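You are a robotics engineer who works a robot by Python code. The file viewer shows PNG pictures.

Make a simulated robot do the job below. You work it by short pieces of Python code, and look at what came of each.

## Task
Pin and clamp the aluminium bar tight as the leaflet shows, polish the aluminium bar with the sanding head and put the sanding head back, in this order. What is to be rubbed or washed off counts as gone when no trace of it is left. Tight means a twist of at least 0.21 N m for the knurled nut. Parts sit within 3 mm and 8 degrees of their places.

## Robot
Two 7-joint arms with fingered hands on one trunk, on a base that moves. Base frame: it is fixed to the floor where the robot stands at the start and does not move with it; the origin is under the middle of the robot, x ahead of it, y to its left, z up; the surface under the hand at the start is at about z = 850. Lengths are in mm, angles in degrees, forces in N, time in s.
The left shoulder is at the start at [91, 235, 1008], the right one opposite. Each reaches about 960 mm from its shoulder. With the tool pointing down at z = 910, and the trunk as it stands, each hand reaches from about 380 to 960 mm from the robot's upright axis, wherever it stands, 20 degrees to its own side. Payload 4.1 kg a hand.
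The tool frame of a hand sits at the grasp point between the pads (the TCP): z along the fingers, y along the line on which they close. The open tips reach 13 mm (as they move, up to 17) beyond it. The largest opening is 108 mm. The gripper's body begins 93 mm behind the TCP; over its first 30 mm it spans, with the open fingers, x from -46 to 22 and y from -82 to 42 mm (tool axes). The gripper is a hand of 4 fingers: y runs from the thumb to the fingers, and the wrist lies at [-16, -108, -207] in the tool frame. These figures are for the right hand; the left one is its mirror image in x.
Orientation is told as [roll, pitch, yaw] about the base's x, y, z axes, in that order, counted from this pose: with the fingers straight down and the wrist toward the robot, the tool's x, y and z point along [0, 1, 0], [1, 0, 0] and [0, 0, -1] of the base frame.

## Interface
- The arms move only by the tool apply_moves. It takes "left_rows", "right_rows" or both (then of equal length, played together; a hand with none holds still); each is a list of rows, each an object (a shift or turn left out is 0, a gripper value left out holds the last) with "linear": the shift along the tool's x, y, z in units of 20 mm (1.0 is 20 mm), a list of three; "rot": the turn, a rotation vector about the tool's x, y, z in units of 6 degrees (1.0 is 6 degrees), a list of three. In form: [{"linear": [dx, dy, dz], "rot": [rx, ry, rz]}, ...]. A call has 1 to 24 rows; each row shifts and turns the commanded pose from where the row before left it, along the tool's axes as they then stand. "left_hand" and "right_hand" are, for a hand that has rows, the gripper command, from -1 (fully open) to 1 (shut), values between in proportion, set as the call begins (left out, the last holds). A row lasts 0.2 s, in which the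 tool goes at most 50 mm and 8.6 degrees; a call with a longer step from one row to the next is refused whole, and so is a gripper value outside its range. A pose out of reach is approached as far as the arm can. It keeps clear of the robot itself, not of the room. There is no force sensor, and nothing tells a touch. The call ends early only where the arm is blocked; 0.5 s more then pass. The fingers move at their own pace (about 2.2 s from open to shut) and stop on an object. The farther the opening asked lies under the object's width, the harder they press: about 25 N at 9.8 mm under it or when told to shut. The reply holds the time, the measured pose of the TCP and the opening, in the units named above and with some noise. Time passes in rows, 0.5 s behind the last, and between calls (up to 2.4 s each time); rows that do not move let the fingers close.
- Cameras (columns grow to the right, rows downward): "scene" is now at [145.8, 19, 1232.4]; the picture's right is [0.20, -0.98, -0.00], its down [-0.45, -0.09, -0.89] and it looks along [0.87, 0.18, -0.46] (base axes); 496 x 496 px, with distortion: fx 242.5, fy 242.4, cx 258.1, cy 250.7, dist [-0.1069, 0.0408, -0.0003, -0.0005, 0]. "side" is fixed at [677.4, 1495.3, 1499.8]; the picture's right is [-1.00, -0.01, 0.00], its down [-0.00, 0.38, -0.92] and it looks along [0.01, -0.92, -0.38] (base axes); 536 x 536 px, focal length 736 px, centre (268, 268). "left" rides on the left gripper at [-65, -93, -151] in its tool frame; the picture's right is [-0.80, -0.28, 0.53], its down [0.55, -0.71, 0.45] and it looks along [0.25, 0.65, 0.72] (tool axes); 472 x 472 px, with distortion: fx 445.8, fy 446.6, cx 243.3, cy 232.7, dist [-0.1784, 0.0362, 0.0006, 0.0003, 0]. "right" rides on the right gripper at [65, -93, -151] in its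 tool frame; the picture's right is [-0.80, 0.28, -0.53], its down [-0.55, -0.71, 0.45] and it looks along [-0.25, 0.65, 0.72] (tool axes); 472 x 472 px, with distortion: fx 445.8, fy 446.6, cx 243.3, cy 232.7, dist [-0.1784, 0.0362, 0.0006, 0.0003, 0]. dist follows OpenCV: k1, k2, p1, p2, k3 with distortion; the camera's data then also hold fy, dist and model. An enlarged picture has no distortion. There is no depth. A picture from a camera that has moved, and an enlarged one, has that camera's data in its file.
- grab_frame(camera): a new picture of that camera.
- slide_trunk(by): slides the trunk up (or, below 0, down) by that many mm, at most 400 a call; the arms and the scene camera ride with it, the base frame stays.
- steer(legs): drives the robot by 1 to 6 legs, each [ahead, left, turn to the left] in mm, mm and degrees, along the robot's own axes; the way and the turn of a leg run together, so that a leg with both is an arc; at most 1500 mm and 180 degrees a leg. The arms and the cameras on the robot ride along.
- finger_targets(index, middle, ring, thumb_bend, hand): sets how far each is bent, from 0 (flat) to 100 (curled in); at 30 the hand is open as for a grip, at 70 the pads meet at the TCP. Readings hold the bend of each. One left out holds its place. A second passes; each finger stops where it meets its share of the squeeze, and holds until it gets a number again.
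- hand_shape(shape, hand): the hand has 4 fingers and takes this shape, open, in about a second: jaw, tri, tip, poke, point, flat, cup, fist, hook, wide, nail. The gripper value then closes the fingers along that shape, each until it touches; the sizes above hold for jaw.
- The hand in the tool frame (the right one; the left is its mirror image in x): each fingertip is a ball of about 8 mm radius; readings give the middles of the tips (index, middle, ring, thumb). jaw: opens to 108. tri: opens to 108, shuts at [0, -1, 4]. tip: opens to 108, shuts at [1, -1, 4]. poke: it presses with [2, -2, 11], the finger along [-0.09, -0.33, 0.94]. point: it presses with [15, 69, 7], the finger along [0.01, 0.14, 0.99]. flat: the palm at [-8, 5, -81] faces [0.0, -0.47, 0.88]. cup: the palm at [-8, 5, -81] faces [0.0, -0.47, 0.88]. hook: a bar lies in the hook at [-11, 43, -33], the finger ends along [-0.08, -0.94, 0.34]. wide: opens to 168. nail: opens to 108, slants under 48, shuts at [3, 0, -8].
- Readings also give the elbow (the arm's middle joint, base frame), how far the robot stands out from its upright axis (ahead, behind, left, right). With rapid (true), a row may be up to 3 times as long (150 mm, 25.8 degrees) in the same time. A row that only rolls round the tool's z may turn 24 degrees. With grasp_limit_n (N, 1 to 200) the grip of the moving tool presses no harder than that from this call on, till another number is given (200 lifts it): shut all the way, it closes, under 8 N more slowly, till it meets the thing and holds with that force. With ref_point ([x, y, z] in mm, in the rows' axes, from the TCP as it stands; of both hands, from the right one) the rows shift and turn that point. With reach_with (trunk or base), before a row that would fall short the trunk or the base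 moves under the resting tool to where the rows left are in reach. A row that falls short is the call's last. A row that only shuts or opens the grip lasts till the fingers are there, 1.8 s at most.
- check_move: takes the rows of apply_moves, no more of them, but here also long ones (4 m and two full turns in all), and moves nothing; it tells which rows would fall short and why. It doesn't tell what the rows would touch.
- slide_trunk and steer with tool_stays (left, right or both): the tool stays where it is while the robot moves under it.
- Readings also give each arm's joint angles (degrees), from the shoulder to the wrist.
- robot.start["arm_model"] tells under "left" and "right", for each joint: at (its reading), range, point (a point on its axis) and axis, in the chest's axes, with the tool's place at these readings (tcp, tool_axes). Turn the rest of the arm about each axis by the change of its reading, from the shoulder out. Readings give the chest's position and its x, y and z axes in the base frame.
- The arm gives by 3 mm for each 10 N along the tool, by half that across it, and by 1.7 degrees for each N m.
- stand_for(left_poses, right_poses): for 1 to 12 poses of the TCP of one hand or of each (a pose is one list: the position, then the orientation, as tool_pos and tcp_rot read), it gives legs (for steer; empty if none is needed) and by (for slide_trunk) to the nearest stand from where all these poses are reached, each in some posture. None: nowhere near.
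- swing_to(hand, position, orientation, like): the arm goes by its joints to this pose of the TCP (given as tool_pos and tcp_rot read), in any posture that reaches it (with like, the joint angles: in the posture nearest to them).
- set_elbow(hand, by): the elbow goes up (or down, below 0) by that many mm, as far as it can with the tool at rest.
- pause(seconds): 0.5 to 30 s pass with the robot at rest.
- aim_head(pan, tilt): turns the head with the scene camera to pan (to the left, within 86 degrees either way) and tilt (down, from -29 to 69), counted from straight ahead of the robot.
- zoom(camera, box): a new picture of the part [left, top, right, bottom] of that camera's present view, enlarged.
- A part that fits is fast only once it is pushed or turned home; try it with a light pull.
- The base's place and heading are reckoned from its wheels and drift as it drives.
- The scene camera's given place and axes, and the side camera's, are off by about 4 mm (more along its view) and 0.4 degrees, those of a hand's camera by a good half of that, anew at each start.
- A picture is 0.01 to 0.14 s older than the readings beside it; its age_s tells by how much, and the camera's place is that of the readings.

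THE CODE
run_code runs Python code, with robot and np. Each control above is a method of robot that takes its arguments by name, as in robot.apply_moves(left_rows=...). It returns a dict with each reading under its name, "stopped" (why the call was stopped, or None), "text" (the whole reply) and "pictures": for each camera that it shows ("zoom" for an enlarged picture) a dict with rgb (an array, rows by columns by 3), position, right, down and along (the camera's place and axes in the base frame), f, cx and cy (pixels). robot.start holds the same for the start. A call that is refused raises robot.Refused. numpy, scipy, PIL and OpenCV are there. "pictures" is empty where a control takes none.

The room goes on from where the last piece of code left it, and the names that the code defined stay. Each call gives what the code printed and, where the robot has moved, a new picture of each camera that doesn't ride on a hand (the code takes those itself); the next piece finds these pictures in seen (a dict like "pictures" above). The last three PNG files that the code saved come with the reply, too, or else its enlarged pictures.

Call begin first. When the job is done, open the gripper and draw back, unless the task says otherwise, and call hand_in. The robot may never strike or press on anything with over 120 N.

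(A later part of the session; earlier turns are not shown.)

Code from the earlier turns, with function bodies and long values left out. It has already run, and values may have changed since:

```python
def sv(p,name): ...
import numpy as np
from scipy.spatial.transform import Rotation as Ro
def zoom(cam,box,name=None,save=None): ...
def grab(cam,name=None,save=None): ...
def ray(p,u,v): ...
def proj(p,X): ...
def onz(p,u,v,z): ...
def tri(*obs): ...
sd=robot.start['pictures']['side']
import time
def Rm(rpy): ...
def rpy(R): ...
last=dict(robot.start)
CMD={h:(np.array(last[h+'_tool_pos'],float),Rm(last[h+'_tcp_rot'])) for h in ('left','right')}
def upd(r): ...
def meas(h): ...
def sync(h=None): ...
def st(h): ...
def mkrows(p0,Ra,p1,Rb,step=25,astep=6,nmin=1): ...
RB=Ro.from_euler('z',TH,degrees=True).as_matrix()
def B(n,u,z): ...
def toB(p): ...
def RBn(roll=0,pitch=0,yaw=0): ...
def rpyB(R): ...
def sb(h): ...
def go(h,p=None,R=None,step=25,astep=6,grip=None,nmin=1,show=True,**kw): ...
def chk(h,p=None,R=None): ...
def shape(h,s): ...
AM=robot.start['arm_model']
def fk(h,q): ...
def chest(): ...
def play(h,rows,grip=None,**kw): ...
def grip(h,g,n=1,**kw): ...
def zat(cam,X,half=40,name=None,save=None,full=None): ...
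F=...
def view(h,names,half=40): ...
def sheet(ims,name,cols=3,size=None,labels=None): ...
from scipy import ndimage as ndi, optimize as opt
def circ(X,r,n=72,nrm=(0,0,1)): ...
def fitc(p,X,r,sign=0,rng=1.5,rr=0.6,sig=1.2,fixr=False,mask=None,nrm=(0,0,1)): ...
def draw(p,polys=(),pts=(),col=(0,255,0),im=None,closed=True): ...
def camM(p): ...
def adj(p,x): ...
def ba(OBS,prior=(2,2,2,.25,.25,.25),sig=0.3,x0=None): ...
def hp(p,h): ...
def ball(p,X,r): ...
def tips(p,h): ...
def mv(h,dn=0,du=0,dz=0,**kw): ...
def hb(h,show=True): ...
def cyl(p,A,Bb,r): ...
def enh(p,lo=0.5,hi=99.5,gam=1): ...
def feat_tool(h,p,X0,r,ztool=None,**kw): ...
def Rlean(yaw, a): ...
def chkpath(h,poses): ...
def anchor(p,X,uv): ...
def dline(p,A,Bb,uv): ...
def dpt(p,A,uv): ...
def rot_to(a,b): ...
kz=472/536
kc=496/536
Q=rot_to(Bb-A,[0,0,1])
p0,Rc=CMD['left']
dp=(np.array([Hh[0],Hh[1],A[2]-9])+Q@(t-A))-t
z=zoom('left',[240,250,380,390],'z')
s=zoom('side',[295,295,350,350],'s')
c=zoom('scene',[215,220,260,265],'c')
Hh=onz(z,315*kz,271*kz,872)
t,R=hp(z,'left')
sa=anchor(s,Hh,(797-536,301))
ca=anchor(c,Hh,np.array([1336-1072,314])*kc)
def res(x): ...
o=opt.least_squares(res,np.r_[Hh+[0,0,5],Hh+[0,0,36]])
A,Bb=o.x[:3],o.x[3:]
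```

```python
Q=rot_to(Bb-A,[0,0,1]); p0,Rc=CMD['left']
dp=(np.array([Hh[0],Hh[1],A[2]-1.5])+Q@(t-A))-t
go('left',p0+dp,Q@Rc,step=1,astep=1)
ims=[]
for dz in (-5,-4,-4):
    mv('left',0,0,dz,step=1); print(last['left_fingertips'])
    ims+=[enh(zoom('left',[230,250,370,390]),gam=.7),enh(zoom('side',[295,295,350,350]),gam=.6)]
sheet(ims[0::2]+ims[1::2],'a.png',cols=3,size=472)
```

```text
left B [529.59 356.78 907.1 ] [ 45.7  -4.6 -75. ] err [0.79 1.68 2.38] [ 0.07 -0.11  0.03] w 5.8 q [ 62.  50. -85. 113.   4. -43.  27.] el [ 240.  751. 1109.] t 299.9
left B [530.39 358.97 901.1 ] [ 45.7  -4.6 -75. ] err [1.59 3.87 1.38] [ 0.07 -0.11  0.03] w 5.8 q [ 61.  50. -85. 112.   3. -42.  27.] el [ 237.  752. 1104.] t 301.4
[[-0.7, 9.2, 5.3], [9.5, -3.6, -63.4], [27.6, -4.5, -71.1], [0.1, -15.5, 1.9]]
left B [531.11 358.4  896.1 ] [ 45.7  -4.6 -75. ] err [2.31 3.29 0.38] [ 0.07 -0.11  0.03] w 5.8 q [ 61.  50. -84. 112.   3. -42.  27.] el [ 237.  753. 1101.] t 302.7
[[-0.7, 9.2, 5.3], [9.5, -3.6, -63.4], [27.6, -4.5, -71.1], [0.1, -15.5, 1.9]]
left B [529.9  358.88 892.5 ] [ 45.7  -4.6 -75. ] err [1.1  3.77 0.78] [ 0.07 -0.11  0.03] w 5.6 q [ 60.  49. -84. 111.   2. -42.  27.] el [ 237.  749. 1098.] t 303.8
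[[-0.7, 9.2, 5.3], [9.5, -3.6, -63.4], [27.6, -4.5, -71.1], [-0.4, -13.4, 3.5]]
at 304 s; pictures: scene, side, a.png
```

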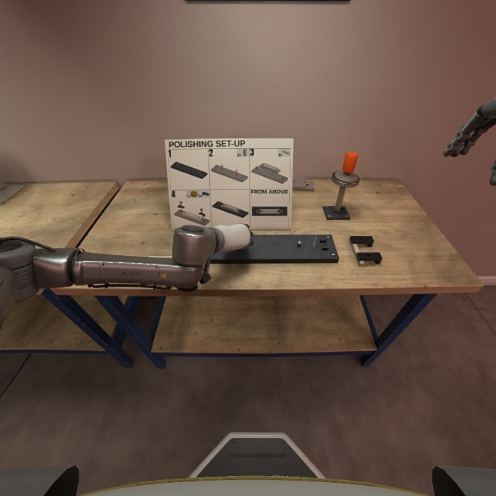

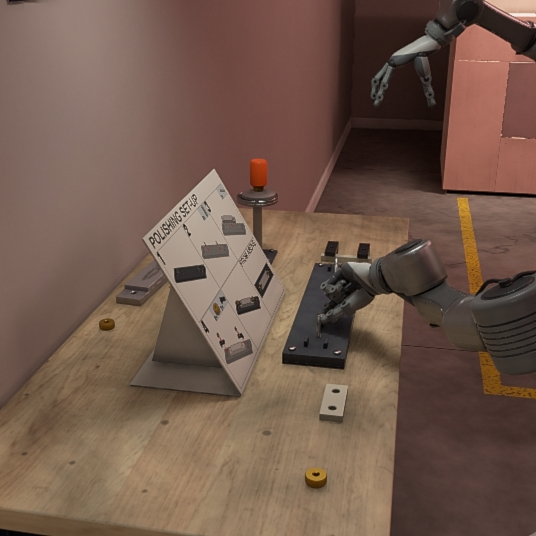

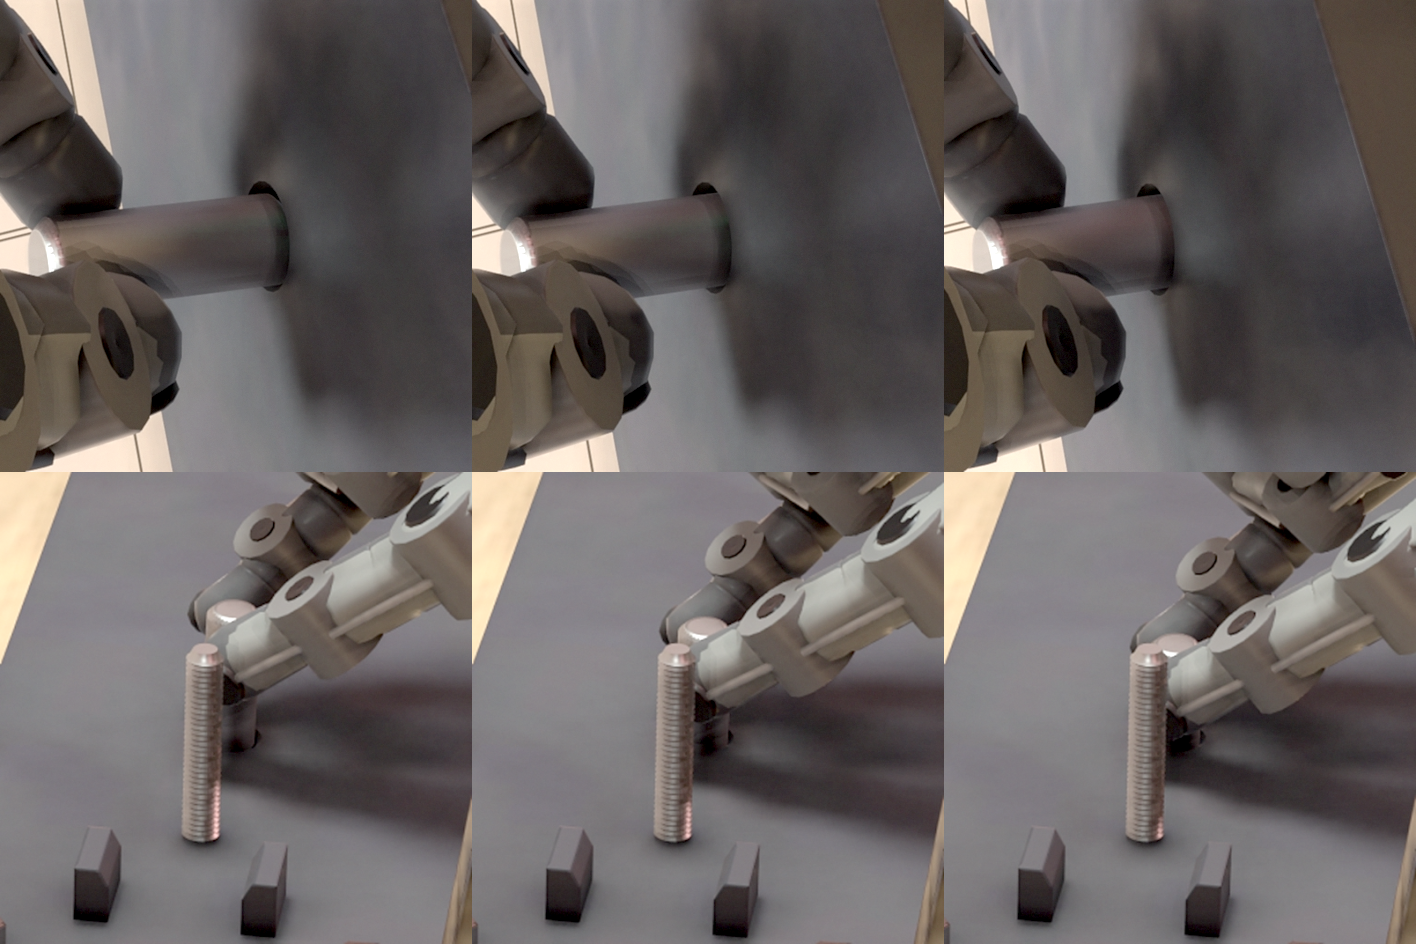

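```python
mv('left',0,0,-2,step=1,show=False)
grip('left',0.55,4); grip('left',0.55,3)
a=enh(zoom('left',[230,250,370,390]),gam=.7)
mv('left',0,0,60,step=8,show=False)
go('left',B(470,400,990),RBn(0,0,-20),step=12,astep=6)
s=zoom('side',[295,295,350,350],'s'); c=zoom('scene',[205,215,325,275])
v=view('left',['holeL'])
sheet([a,enh(s,gam=.6),v['z']['holeL']],'a.png',cols=3,size=536)
```

```text
grip 0.55 w 20.8 [[0.3, 19.6, 4.8], [9.0, -5.5, -52.6], [26.7, -8.4, -59.9], [0.6, -20.8, 3.0]] [60.0, 93.0, 95.0, 62.0]
grip 0.55 w 20.8 [[0.3, 19.6, 4.8], [8.5, -3.0, -50.5], [26.7, -8.4, -59.9], [0.6, -20.8, 3.0]] [60.0, 93.0, 95.0, 62.0]
left B [470.11 403.88 990.9 ] [  0.1   0.  -19.7] err [0.11 3.88 0.9 ] [ 0.09 -0.03  0.3 ] w 20.8 q [ 68.  56. -68. 125.  49. -72.  68.] el [ 237.  769. 1173.] t 311.8
10 cam in tool [ -64.6   -92.58 -149.61] in cmd [ -61.66  -93.46 -150.4 ] ['holeL']
at 312 s; pictures: scene, side, a.png
```

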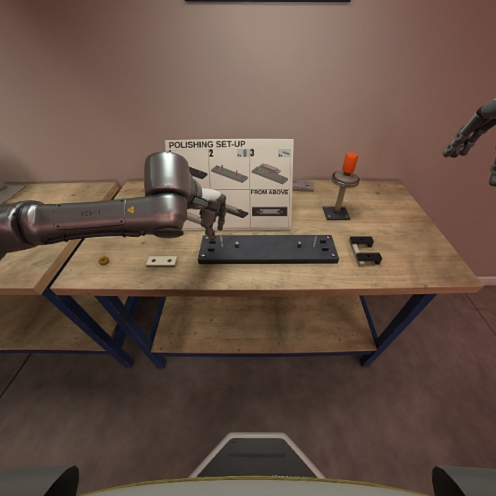

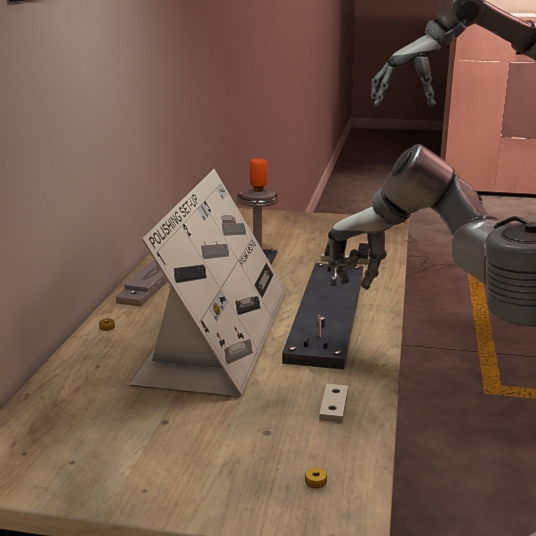

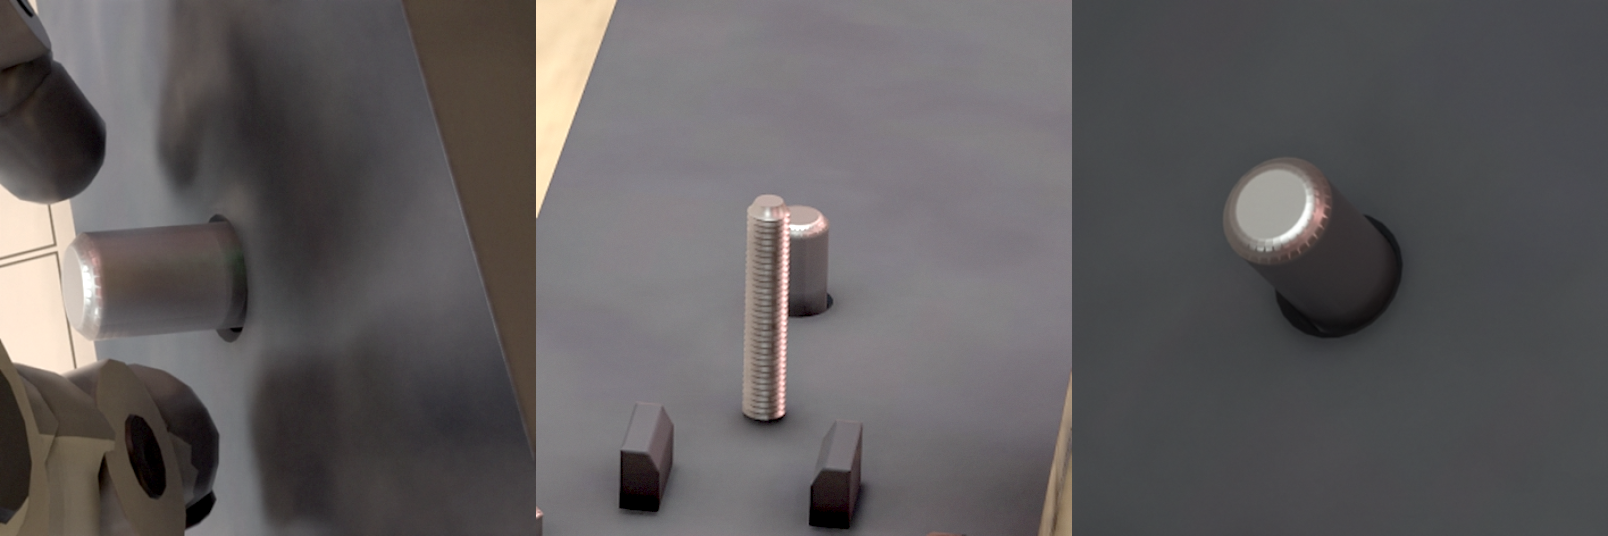

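```python
def armpts(h,q,c=None,C=None):
    if c is None: c,C=chest()
    p,R,pts,axs=fk(h,q); return c+C@p,C@R,c+pts@C.T,axs@C.T
def caps(h,q,c=None,C=None):
    t,R,pts,ax=armpts(h,q,c,C); s=1 if h=='left' else -1
    w=pts[5]; el=pts[3]
    # side on which the forearm meets the wrist
    a6=ax[5]*(1 if h=='left' else 1)
    T=lambda x,y,z: t+R@np.array([s*x,y,z])
    return t,R,pts,ax,T
t,R,pts,ax,T=caps('left',last['left_joint angles'])
print(np.round([toB(p) for p in pts])); print(np.round([toB(a) for a in ax],2))
w=pts[5]; print('wrist rel to j5 axis', (w-pts[4])@ax[4], np.linalg.norm(np.cross(w-pts[4],ax[4])), (w-pts[4])@ax[5])
print('j7 rel',R.T@(pts[6]-t),R.T@ax[6],R.T@(w-t))
ims=[]
for cam,box in (('scene',[0,120,260,380]),('side',[300,100,536,336])):
    p=zoom(cam,box); im=draw(p,[pts],pts,closed=False)
    im=draw(p,[np.array([pts[i]-80*ax[i],pts[i]+80*ax[i]]) for i in (3,5)],[pts[i]+80*ax[i] for i in (3,5)],(255,255,0),im)
    im=draw(p,[ball(p,w,50),ball(p,pts[3],70)],col=(0,255,255),im=im)
    ims.append(im)
sheet(ims,'a.png',cols=2,size=700)
```

```text
[[ -81.  460. 1197.]
 [ -61.  529. 1210.]
 [  22.  608. 1200.]
 [ 237.  770. 1175.]
 [ 283.  670. 1169.]
 [ 370.  455. 1200.]
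 [ 401.  444. 1156.]]
[[ 0.   -0.96 -0.3 ]
 [ 0.37 -0.28  0.89]
 [-0.72 -0.69  0.08]
 [-0.12  0.01 -0.99]
 [-0.15  0.99  0.02]
 [-0.82 -0.11 -0.56]
 [-0.57  0.2   0.8 ]]
wrist rel to j5 axis -224.48024828479492 65.20038135372914 -65.20252708785908
j7 rel [  16.24  -75.12 -163.04] [-0.  -0.6 -0.8] [  16.24 -108.21 -206.98]
at 312 s; pictures: a.png
```

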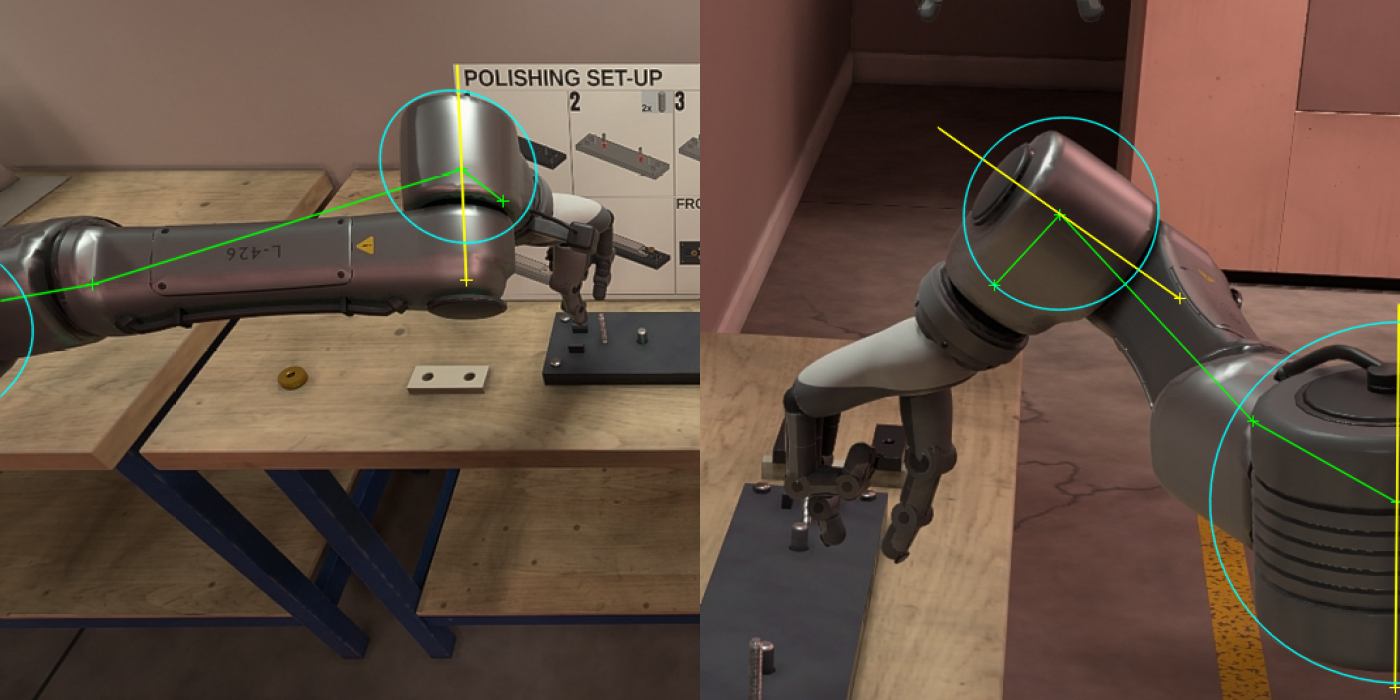

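```python
go('left',B(420,600,1240),RBn(0,0,0),step=30)
F.update({'barR':B(927,85,864),'barL':B(927,282,864),'barC':B(927,183,875)})
go('right',B(600,0,1230),RBn(0,0,5),step=25)
v1=view('right',['barR','barL','barC'],half=50)
go('right',B(600,-140,1230),RBn(0,0,40),step=25)
v2=view('right',['barR','barL','barC'],half=50)
sheet([v1['full'],v1['z'].get('barR',v1['full']),v1['z'].get('barL',v1['full']),v2['full'],v2['z']['barR'],v2['z']['barL']],'a.png',cols=3,size=472)
```

```text
left B [ 420.01  604.83 1239.2 ] [-0.1  0.  -0. ] err [ 0.01  4.83 -0.8 ] [-0.1  0.   0. ] w 20.8 q [ 85.  87. -51. 126.  86. -85.  61.] el [  95.  861. 1325.] t 314.5
right B [ 598.76   -0.28 1230.9 ] [0.1 0.  5.1] err [-1.24 -0.28  0.9 ] [0.1  0.01 0.1 ] w 107.5 q [  85.   60.  -43.   67. -107.   86. -164.] el [ 236. -173. 1281.] t 316.9
11 cam in tool [  64.69  -92.08 -150.49] in cmd [  64.09  -93.46 -151.5 ] ['barR', 'barL', 'barC']
!! ['right hand out of reach, approached as far as the arm can: row 2 (row 2: joint 7 at its end (1 is at the shoulder); short by 24.0 mm and 6.0 degrees)']
right B [ 599.13  -21.8  1229.2 ] [ 0.   0.2 10.5] err [0. 0. 0.] [-0.  0. -0.] w 107.5 q [  87.   64.  -52.   64.  -96.   80. -172.] el [ 219. -189. 1299.] t 318.0
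12 cam in tool [  63.16  -91.87 -151.48] in cmd [  63.16  -91.87 -151.48] ['barR', 'barL', 'barC']
at 318 s; pictures: scene, side, a.png
```

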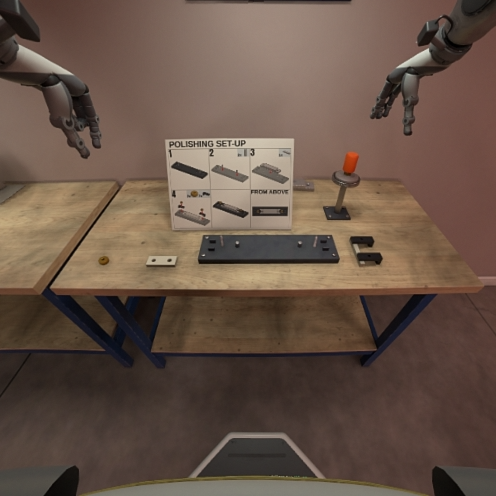

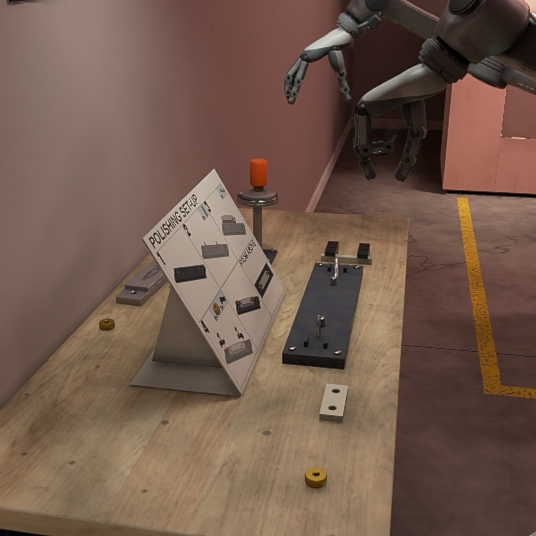

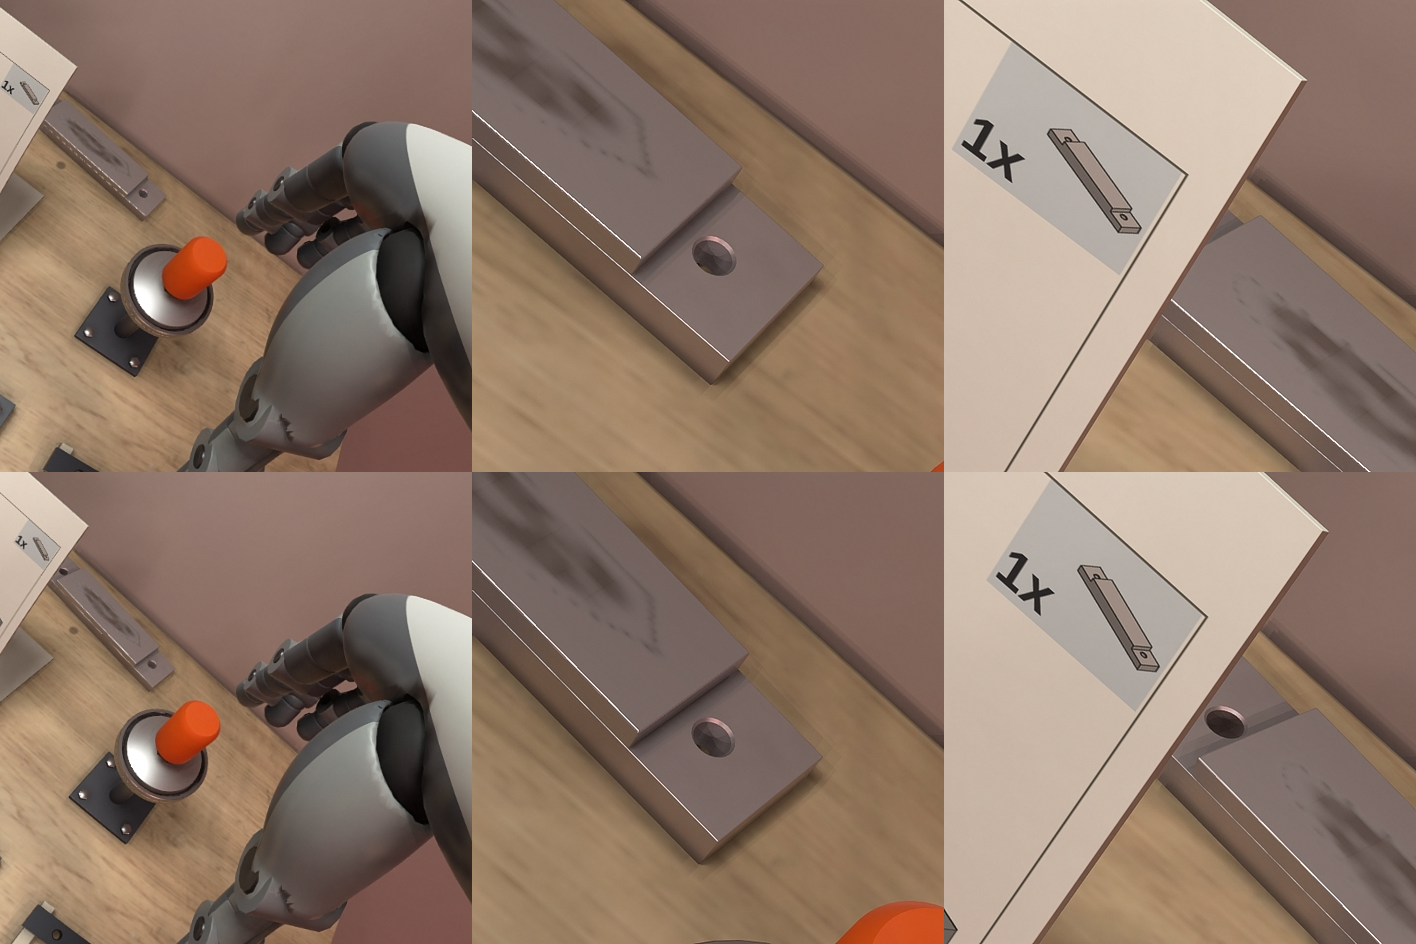

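```python
pr=v2['z']['barR']; pl=v2['z']['barL']
b0=onz(pr,229,391,850); print('bottom corner',toB(b0))
def height(p,uv,X):
    o,w=ray(p,*uv); s=np.dot(X[:2]-o[:2],w[:2])/np.dot(w[:2],w[:2]); return o+s*w
print('step top',toB(height(pr,(245,369),b0)))
hs=height(pr,(245,369),b0)[2]
m0=onz(pr,159,276,hs); print(toB(m0),toB(height(pr,(166,259),m0))); ht=height(pr,(166,259),m0)[2]
for nm,p,uv,z_ in [('farR',pr,(349,286),hs),('topnearR',pr,(166,259),ht),('topfarR',pr,(276,184),ht),('holeR',pr,(241,265),hs),('holeL',pl,(282,250),hs),('topnearL',pl,(256,285),ht),('topfarL',pl,(372,237),ht)]:
    print(nm,toB(onz(p,*uv,z_)))
print('wall',toB(onz(pr,160,0,850)),toB(onz(pr,470,277,850)),toB(onz(pl,318,160,850)))
print('leaflet corner',[toB(x) for x in tri((v1['z']['barL'],362,80),(pl,383,60),(sd,215,169))[:1]])
g=v2['full']
print('leaflet base corner',toB(onz(g,53,186,852)))
print('sander base',[toB(onz(g,*uv,858)) for uv in [(70,325),(110,281),(124,369)]])
print('sander top',toB(onz(g,197,248,1088)))
sv(zoom('side',[100,150,300,410]),'a.png')
```

```text
bottom corner [889.3   54.76 850.  ]
step top [889.26  55.23 864.26]
[893.97  94.33 864.26] [893.76  95.51 873.32]
farR [943.65  50.35 864.26]
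topnearR [893.76  95.51 873.32]
topfarR [947.27  89.91 873.32]
holeR [919.38  79.53 864.26]
holeL [936.11 275.07 864.26]
topnearL [908.59 264.12 873.32]
topfarL [962.38 259.2  873.32]
wall [994.77 166.18 850.  ] [997.43  22.92 850.  ] [994.45 306.41 850.  ]
leaflet corner [array([ 780.6 ,  179.75, 1113.32])]
leaflet base corner [820.81 180.67 852.  ]
sander base [array([690.67,  36.01, 858.  ]), array([769.39,  36.1 , 858.  ]), array([692.42, -46.86, 858.  ])]
sander top [ 725.29   -3.52 1088.  ]
at 318 s; pictures: a.png
```

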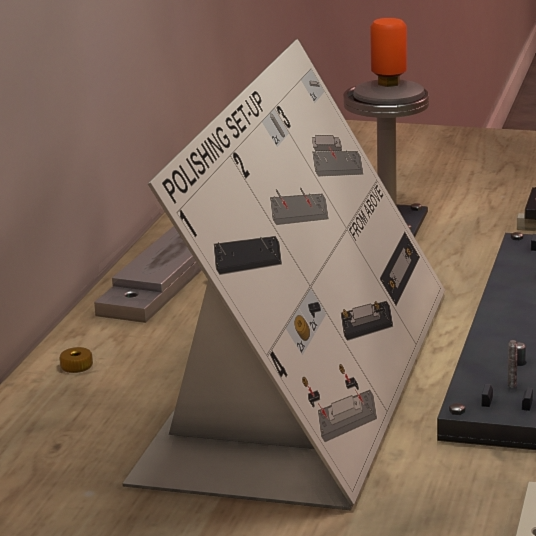

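```python
def rotm(a,th):
    x,y,z=a; K=np.array([[0,-z,y],[z,0,-x],[-y,x,0]]); return np.eye(3)+np.sin(th)*K+(1-np.cos(th))*K@K
AMn={h:dict(P=np.array(AM[h]['point']),A=np.array([np.array(a)/np.linalg.norm(a) for a in AM[h]['axis']]),at=np.array(AM[h]['at']),tcp=np.array(AM[h]['tcp']),T=Ro.from_matrix(np.array(AM[h]['tool_axes']).T).as_matrix(),rng=np.array(AM[h]['range'])) for h in ('left','right')}
def fk(h,q):
    m=AMn[h]; R=np.eye(3); t=np.zeros(3); pts=np.zeros((7,3)); axs=np.zeros((7,3))
    for i in range(7):
        p=m['P'][i]; pts[i]=R@p+t; axs[i]=R@m['A'][i]
        Ri=rotm(m['A'][i],np.radians(q[i]-m['at'][i])); t=R@(p-Ri@p)+t; R=R@Ri
    return R@m['tcp']+t, R@m['T'], pts, axs
def seg(a,b,r0,r1,n): return [np.r_[a+(b-a)*s,r0+(r1-r0)*s] for s in np.linspace(0,1,n)]
def hand_sph(h,t,R,half=41):
    s=1 if h=='right' else -1; T=lambda x,y,z: t+R@np.array([s*x,y,z]); L=[]
    for x in (9,-10,-28):
        L+=[np.r_[T(x,half,3),8],np.r_[T(x,half*0.6+27,-42),10],np.r_[T(x,32,-95),14]]
    L+=[np.r_[T(-4,-half,3),8],np.r_[T(-8,-half*0.8-18,-22),10],np.r_[T(-10,-half*0.6-30,-50),13],np.r_[T(-12,-50,-90),20]]
    L+=seg(T(-12,5,-110),T(-16,-75,-163),36,40,4)
    L+=seg(T(69,-103,-162),T(10,-90,-175),24,14,3)
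    return L
def spheres(h,q,c,C,half=41):
    t,R,pts,ax=armpts(h,q,c,C); w=pts[5]; a6=ax[5]*np.sign((pts[4]-w)@ax[5]); hub=w+65*a6
    L=hand_sph(h,t,R,half)
    L+=[np.r_[w,50],np.r_[(w+pts[6])/2,42],np.r_[hub+5*a6,45]]
    L+=seg(hub,pts[4],38,50,7)+seg(pts[4],pts[3],52,60,3)+seg(pts[3]-25*ax[3],pts[3]+25*ax[3],68,68,2)+seg(pts[3],pts[1],58,62,6)
    return np.array(L),t,R
def sdbox(X,c,hs,Rb=None):
    d=X-c
    if Rb is not None: d=d@Rb
    d=np.abs(d)-hs; return np.linalg.norm(np.maximum(d,0),axis=1)+np.minimum(d.max(1),0)
def sdcyl(X,c,r,z0,z1):
    d=np.stack([np.linalg.norm(X[:,:2]-c,axis=1)-r,np.abs(X[:,2]-(z0+z1)/2)-(z1-z0)/2],1); return np.linalg.norm(np.maximum(d,0),axis=1)+np.minimum(d.max(1),0)
la=np.arctan2(781-630,1114-852); RL=Ro.from_euler('y',la).as_matrix()
def env(X):  # bench frame
    return {'leaf':sdbox(X,np.array([707,388,982.]),np.array([3,210,152.]),RL),
     'gusset':sdbox(X,np.array([755,388,930.]),np.array([55,130,80.])),
     'wall':995-X[:,0],'table':sdbox(X,np.array([690,500,830.]),np.array([312,1300,20.])),
     'sander':np.minimum(sdcyl(X,np.array([728,-4.]),21,850,1090),sdcyl(X,np.array([728,-4.]),52,975,1015))}
def clear(h,q,c,C,half=41,skip=0):
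    S,t,R=spheres(h,q,c,C,half); e=env(S[:,:3]@RB); return {k:v-S[:,3] for k,v in e.items()},t,R
def chestB(n,u,z,hd=0): return B(n,u,z), RB@Ro.from_euler('z',hd,degrees=True).as_matrix()
def solve(h,p,R,x0,free=(0,1,2),margin=45,half=41,nmax=60,jm=12,hd=0):
    rng=AMn[h]['rng']; x0=np.array(x0,float)
    def res(x):
        c,C=chestB(*x[7:10],hd); e,t,Rr=clear(h,x[:7],c,C,half)
        pen=np.concatenate([np.maximum(0,margin-e[k][20 if k in('wall','table') else 0:]) for k in e])
        return np.r_[(t-p)*2,np.degrees(Ro.from_matrix(Rr@R.T).as_rotvec())*8,pen*0.3,np.maximum(0,rng[:,0]+jm-x[:7]),np.maximum(0,x[:7]-rng[:,1]+jm),max(0,35-x[3])*.5,(x-x0)*np.r_[[0.01]*7,[0.005 if i in free else 5 for i in range(3)]]]
    lo=np.r_[rng[:,0],-600,-600,700]; hi=np.r_[rng[:,1],nmax,1200,1425]
    o=opt.least_squares(res,np.clip(x0,lo+1e-3,hi-1e-3),bounds=(lo,hi),max_nfev=60)
    c,C=chestB(*o.x[7:10],hd); e,t,Rr=clear(h,o.x[:7],c,C,half)
    return o.x,o.cost,np.linalg.norm(t-p),{k:(round(float(v[(20 if k in('wall','table') else 0):].min())),int(v[(20 if k in('wall','table') else 0):].argmin())) for k,v in e.items()}
print(toB(chest()[0]))
rs=np.random.RandomState(0); t0=time.time()
for lean in (0,-12,-20):
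    R=Rlean(-4.9,lean); p=B(927.7,177.3,865)-R@[-5,0,3]; out=[]
    for i in range(8):
        rng=AMn['right']['rng']; q0=rng[:,0]+rs.rand(7)*(rng[:,1]-rng[:,0])*0.8+0.1*(rng[:,1]-rng[:,0]) if i else last['right_joint angles']
        out.append(solve('right',p,R,np.r_[q0,50,200+rs.randn()*100,1250]))
    out.sort(key=lambda o:o[1])
    for o in out[:4]: print(lean,np.round(o[0]),round(o[1]),round(o[2],1),o[3])
print(time.time()-t0)
```

```text
[-144.79  294.43 1195.3 ]
0 [  94.   27. -127.   34.  -58.   36. -150.   60.  327. 1142.] 190 2.0 {'leaf': (0, 20), 'gusset': (8, 17), 'wall': (105, 2), 'table': (162, 1), 'sander': (43, 26)}
0 [  95.   26. -128.   34.  -57.   36. -150.   60.  321. 1139.] 191 2.0 {'leaf': (0, 20), 'gusset': (8, 17), 'wall': (105, 2), 'table': (162, 1), 'sander': (43, 27)}
0 [  83.   -5.  136.   34.   81.   26.  164.   60.  281. 1289.] 267 2.4 {'leaf': (0, 20), 'gusset': (8, 17), 'wall': (115, 1), 'table': (162, 1), 'sander': (48, 22)}
0 [  83.   41. -137.   29.  -18.   30.  166.   60.  572. 1175.] 281 2.3 {'leaf': (0, 20), 'gusset': (7, 17), 'wall': (115, 1), 'table': (162, 1), 'sander': (49, 22)}
-12 [  77.   -2.  136.   35.  112.   29.  139.   60.  320. 1317.] 156 1.2 {'leaf': (17, 20), 'gusset': (27, 17), 'wall': (119, 1), 'table': (137, 2), 'sander': (11, 22)}
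-12 [  91.   23. -143.   56.   73.   -6.  103.   60.  312. 1245.] 281 3.3 {'leaf': (11, 22), 'gusset': (26, 17), 'wall': (127, 1), 'table': (125, 2), 'sander': (36, 22)}
-12 [  74.   45.  -68.   34.  -87.   48. -170.   60.  494. 1105.] 303 1.8 {'leaf': (14, 20), 'gusset': (25, 17), 'wall': (120, 1), 'table': (145, 13), 'sander': (8, 26)}
-12 [  75.   46.  -68.   34.  -86.   48. -170.   60.  495. 1102.] 303 1.8 {'leaf': (14, 20), 'gusset': (25, 17), 'wall': (120, 1), 'table': (145, 13), 'sander': (8, 26)}
-20 [  89.   24. -137.   55.   83.   -4.   92.   60.  302. 1243.] 100 0.4 {'leaf': (17, 22), 'gusset': (47, 17), 'wall': (124, 1), 'table': (123, 2), 'sander': (29, 24)}
-20 [  89.   24. -137.   55.   83.   -4.   92.   60.  303. 1243.] 100 0.4 {'leaf': (17, 22), 'gusset': (47, 17), 'wall': (124, 1), 'table': (122, 2), 'sander': (29, 24)}
-20 [  89.   24. -137.   55.   83.   -4.   93.   60.  303. 1243.] 101 0.4 {'leaf': (17, 22), 'gusset': (47, 17), 'wall': (124, 1), 'table': (122, 2), 'sander': (29, 24)}
-20 [  89.   24. -137.   55.   83.   -4.   92.   60.  302. 1243.] 103 0.4 {'leaf': (17, 22), 'gusset': (47, 17), 'wall': (124, 1), 'table': (123, 2), 'sander': (29, 24)}
13.485165357589722
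at 318 s; pictures: none, as the robot has not moved
```

```python
r=upd(robot.aim_head(pan=0,tilt=68)); g=grab('scene','down',save='a.png')
def solve(h,p,R,x0,free=(0,1,2,3),margin=60,half=41,nmax=40,jm=15,hdr=(-90,90),q4min=40):
    rng=AMn[h]['rng']; x0=np.array(x0,float)
    def res(x):
        c,C=chestB(*x[7:11]); e,t,Rr=clear(h,x[:7],c,C,half)
        pen=np.concatenate([np.maximum(0,margin-e[k][20 if k in('wall','table') else 0:]) for k in e])
        return np.r_[(t-p)*2,np.degrees(Ro.from_matrix(Rr@R.T).as_rotvec())*8,pen*0.3,np.maximum(0,rng[:,0]+jm-x[:7]),np.maximum(0,x[:7]-rng[:,1]+jm),max(0,q4min-x[3])*.5,(x-x0)*np.r_[[0.01]*7,[0.005 if i in free else 5 for i in range(4)]]]
    lo=np.r_[rng[:,0],-600,-600,700,hdr[0]]; hi=np.r_[rng[:,1],nmax,1200,1425,hdr[1]]
    o=opt.least_squares(res,np.clip(x0,lo+1e-3,hi-1e-3),bounds=(lo,hi),max_nfev=60)
    c,C=chestB(*o.x[7:11]); e,t,Rr=clear(h,o.x[:7],c,C,half)
    f=lambda k:(20 if k in('wall','table') else 0)
    return o.x,o.cost,np.linalg.norm(t-p),{k:(round(float(v[f(k):].min())),int(v[f(k):].argmin()+f(k))) for k,v in e.items()}
def Rgrasp(yaw,lean,pitch=0): return RBn(0,0,yaw)@Ro.from_euler('x',pitch,degrees=True).as_matrix()@Ro.from_euler('y',-lean,degrees=True).as_matrix()
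print(RB.T@Rgrasp(0,0,5)@[-16,-108,-207])
for lean,pitch,du in ((-12,0,0),(-15,0,-10),(-15,-4,-10),(-20,0,-10)):
    R=Rgrasp(-4.9,lean,pitch); p=B(927.7,177.3+du,865)-R@[-5,0,3]; out=[]
    for i in range(10):
        rng=AMn['right']['rng']; q0=rng[:,0]+rs.rand(7)*(rng[:,1]-rng[:,0])*0.8+0.1*(rng[:,1]-rng[:,0])
        out.append(solve('right',p,R,np.r_[q0,30,200+rs.randn()*100,1300,45]))
    out.sort(key=lambda o:o[1])
    for o in out[:4]: print(lean,pitch,np.round(o[0]),round(o[1]),round(o[2],1),o[3])
```

```text
[-89.55 -16.   215.63]
-12 0 [   1.  101.  -74.   70.  -59.   -4. -134.   30.  212. 1298.   69.] 145 1.9 {'leaf': (20, 20), 'gusset': (29, 17), 'wall': (97, 22), 'table': (155, 21), 'sander': (63, 25)}
-12 0 [  50.   99. -131.   76.  -36.  -12. -146.   40.  131. 1303.   72.] 146 1.9 {'leaf': (20, 20), 'gusset': (29, 17), 'wall': (106, 22), 'table': (155, 21), 'sander': (60, 22)}
-12 0 [ 155.  117.  129.   65.  -85.   -4. -105.   40.  177. 1283.   77.] 146 1.9 {'leaf': (20, 20), 'gusset': (29, 17), 'wall': (81, 22), 'table': (155, 21), 'sander': (71, 20)}
-12 0 [   4.   73.  -61.   43.   13.    7.  124.   12.  415. 1409.   52.] 407 2.3 {'leaf': (19, 20), 'gusset': (29, 17), 'wall': (117, 21), 'table': (132, 22), 'sander': (20, 22)}
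-15 0 [  68.   75. -114.   63. -103.   14.  -99.   40.  206. 1296.   41.] 57 1.1 {'leaf': (34, 20), 'gusset': (43, 17), 'wall': (81, 22), 'table': (152, 21), 'sander': (55, 20)}
-15 0 [  -8.   98.  -60.   66. -106.   -3.  -90.   40.  245. 1321.   68.] 57 1.1 {'leaf': (34, 20), 'gusset': (43, 17), 'wall': (79, 22), 'table': (152, 21), 'sander': (55, 20)}
-15 0 [  64.   81. -119.   61. -109.   16.  -76.   22.    1. 1311.   64.] 57 1.1 {'leaf': (34, 20), 'gusset': (43, 17), 'wall': (80, 22), 'table': (152, 21), 'sander': (55, 20)}
-15 0 [  23.   99.  -91.   67. -113.   -3.  -82.   40.  271. 1310.   63.] 59 1.1 {'leaf': (34, 20), 'gusset': (43, 17), 'wall': (79, 22), 'table': (152, 21), 'sander': (55, 20)}
-15 -4 [  32.   93.  -80.   69. -123.   11.  -87.   29.  255. 1298.   53.] 109 1.6 {'leaf': (29, 20), 'gusset': (36, 17), 'wall': (95, 22), 'table': (145, 21), 'sander': (45, 20)}
-15 -4 [  65.   53. -132.   42.   67.    6.  101.  -37.  363. 1316.   28.] 442 1.9 {'leaf': (23, 22), 'gusset': (37, 17), 'wall': (131, 21), 'table': (116, 22), 'sander': (23, 22)}
-15 -4 [ 155.   93.  132.   81.   76.    6.  101.  -59.  227. 1032.   66.] 442 1.9 {'leaf': (23, 22), 'gusset': (37, 17), 'wall': (131, 21), 'table': (116, 22), 'sander': (23, 22)}
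-15 -4 [  12.   69.  -64.   40.   36.    6.  101.  -17.  388. 1405.   50.] 442 1.9 {'leaf': (23, 22), 'gusset': (37, 17), 'wall': (131, 21), 'table': (116, 22), 'sander': (23, 22)}
-20 0 [  12.   94.  -72.   65. -125.    0.  -71.   29.  210. 1331.   65.] 38 0.8 {'leaf': (46, 17), 'gusset': (55, 17), 'wall': (82, 22), 'table': (146, 21), 'sander': (40, 20)}
-20 0 [  43.   85.  -39.   65. -119.   61. -101.   40. -207. 1077.   71.] 228 2.2 {'leaf': (47, 17), 'gusset': (59, 17), 'wall': (81, 22), 'table': (142, 33), 'sander': (23, 27)}
-20 0 [   9.   84.  -68.   62.   54.    9.   89.   36.  468. 1339.   45.] 331 1.4 {'leaf': (24, 22), 'gusset': (56, 17), 'wall': (121, 21), 'table': (126, 22), 'sander': (26, 22)}
-20 0 [  35.   82. -109.   52.   86.    9.   90.  -76.  223. 1320.   62.] 331 1.4 {'leaf': (24, 22), 'gusset': (56, 17), 'wall': (121, 21), 'table': (125, 22), 'sander': (25, 22)}
at 319 s; pictures: scene, side, a.png
```

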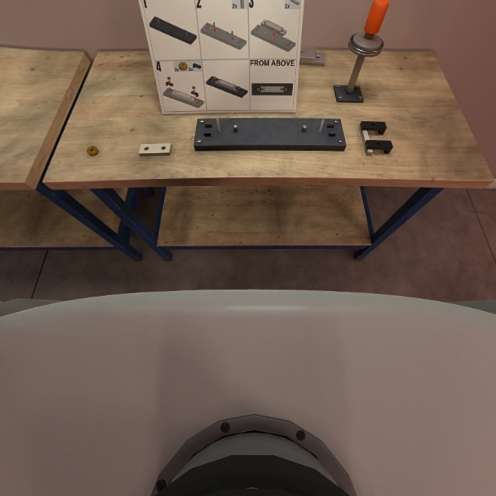

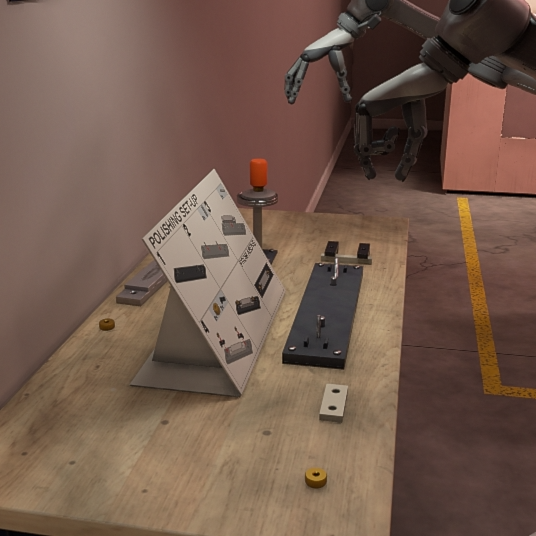

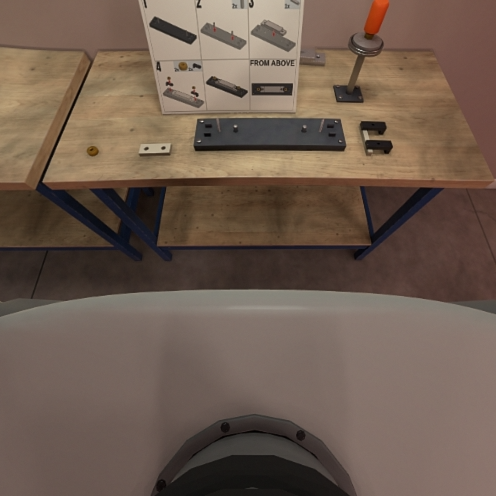

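```python
print('feet',[toB(onz(g,*uv,0)) for uv in [(165,261),(357,261)]])
r=upd(robot.aim_head(pan=0,tilt=50)); g2=grab('scene','d2')
z=zoom('scene',[120,280,400,495],save='a.png')
print(g2['position'],toB(g2['position']))
for zz in (250,300,350):
    print(zz,[toB(onz(seen['scene'] if False else g2,*uv,zz)) for uv in [(230,408),(285,408)]])
sv(g2,'b.png')
```

```text
feet [array([444.38, 864.06,   0.  ]), array([ 445.54, -310.81,    0.  ])]
[  39.1  292.8 1400.1] [ -16.97  294.91 1400.1 ]
250 [array([ 96.56, 410.35, 250.  ]), array([ 96.72, 183.86, 250.  ])]
300 [array([ 91.62, 405.34, 300.  ]), array([ 91.77, 188.69, 300.  ])]
350 [array([ 86.69, 400.32, 350.  ]), array([ 86.83, 193.52, 350.  ])]
at 320 s; pictures: scene, side, a.png, b.png
```

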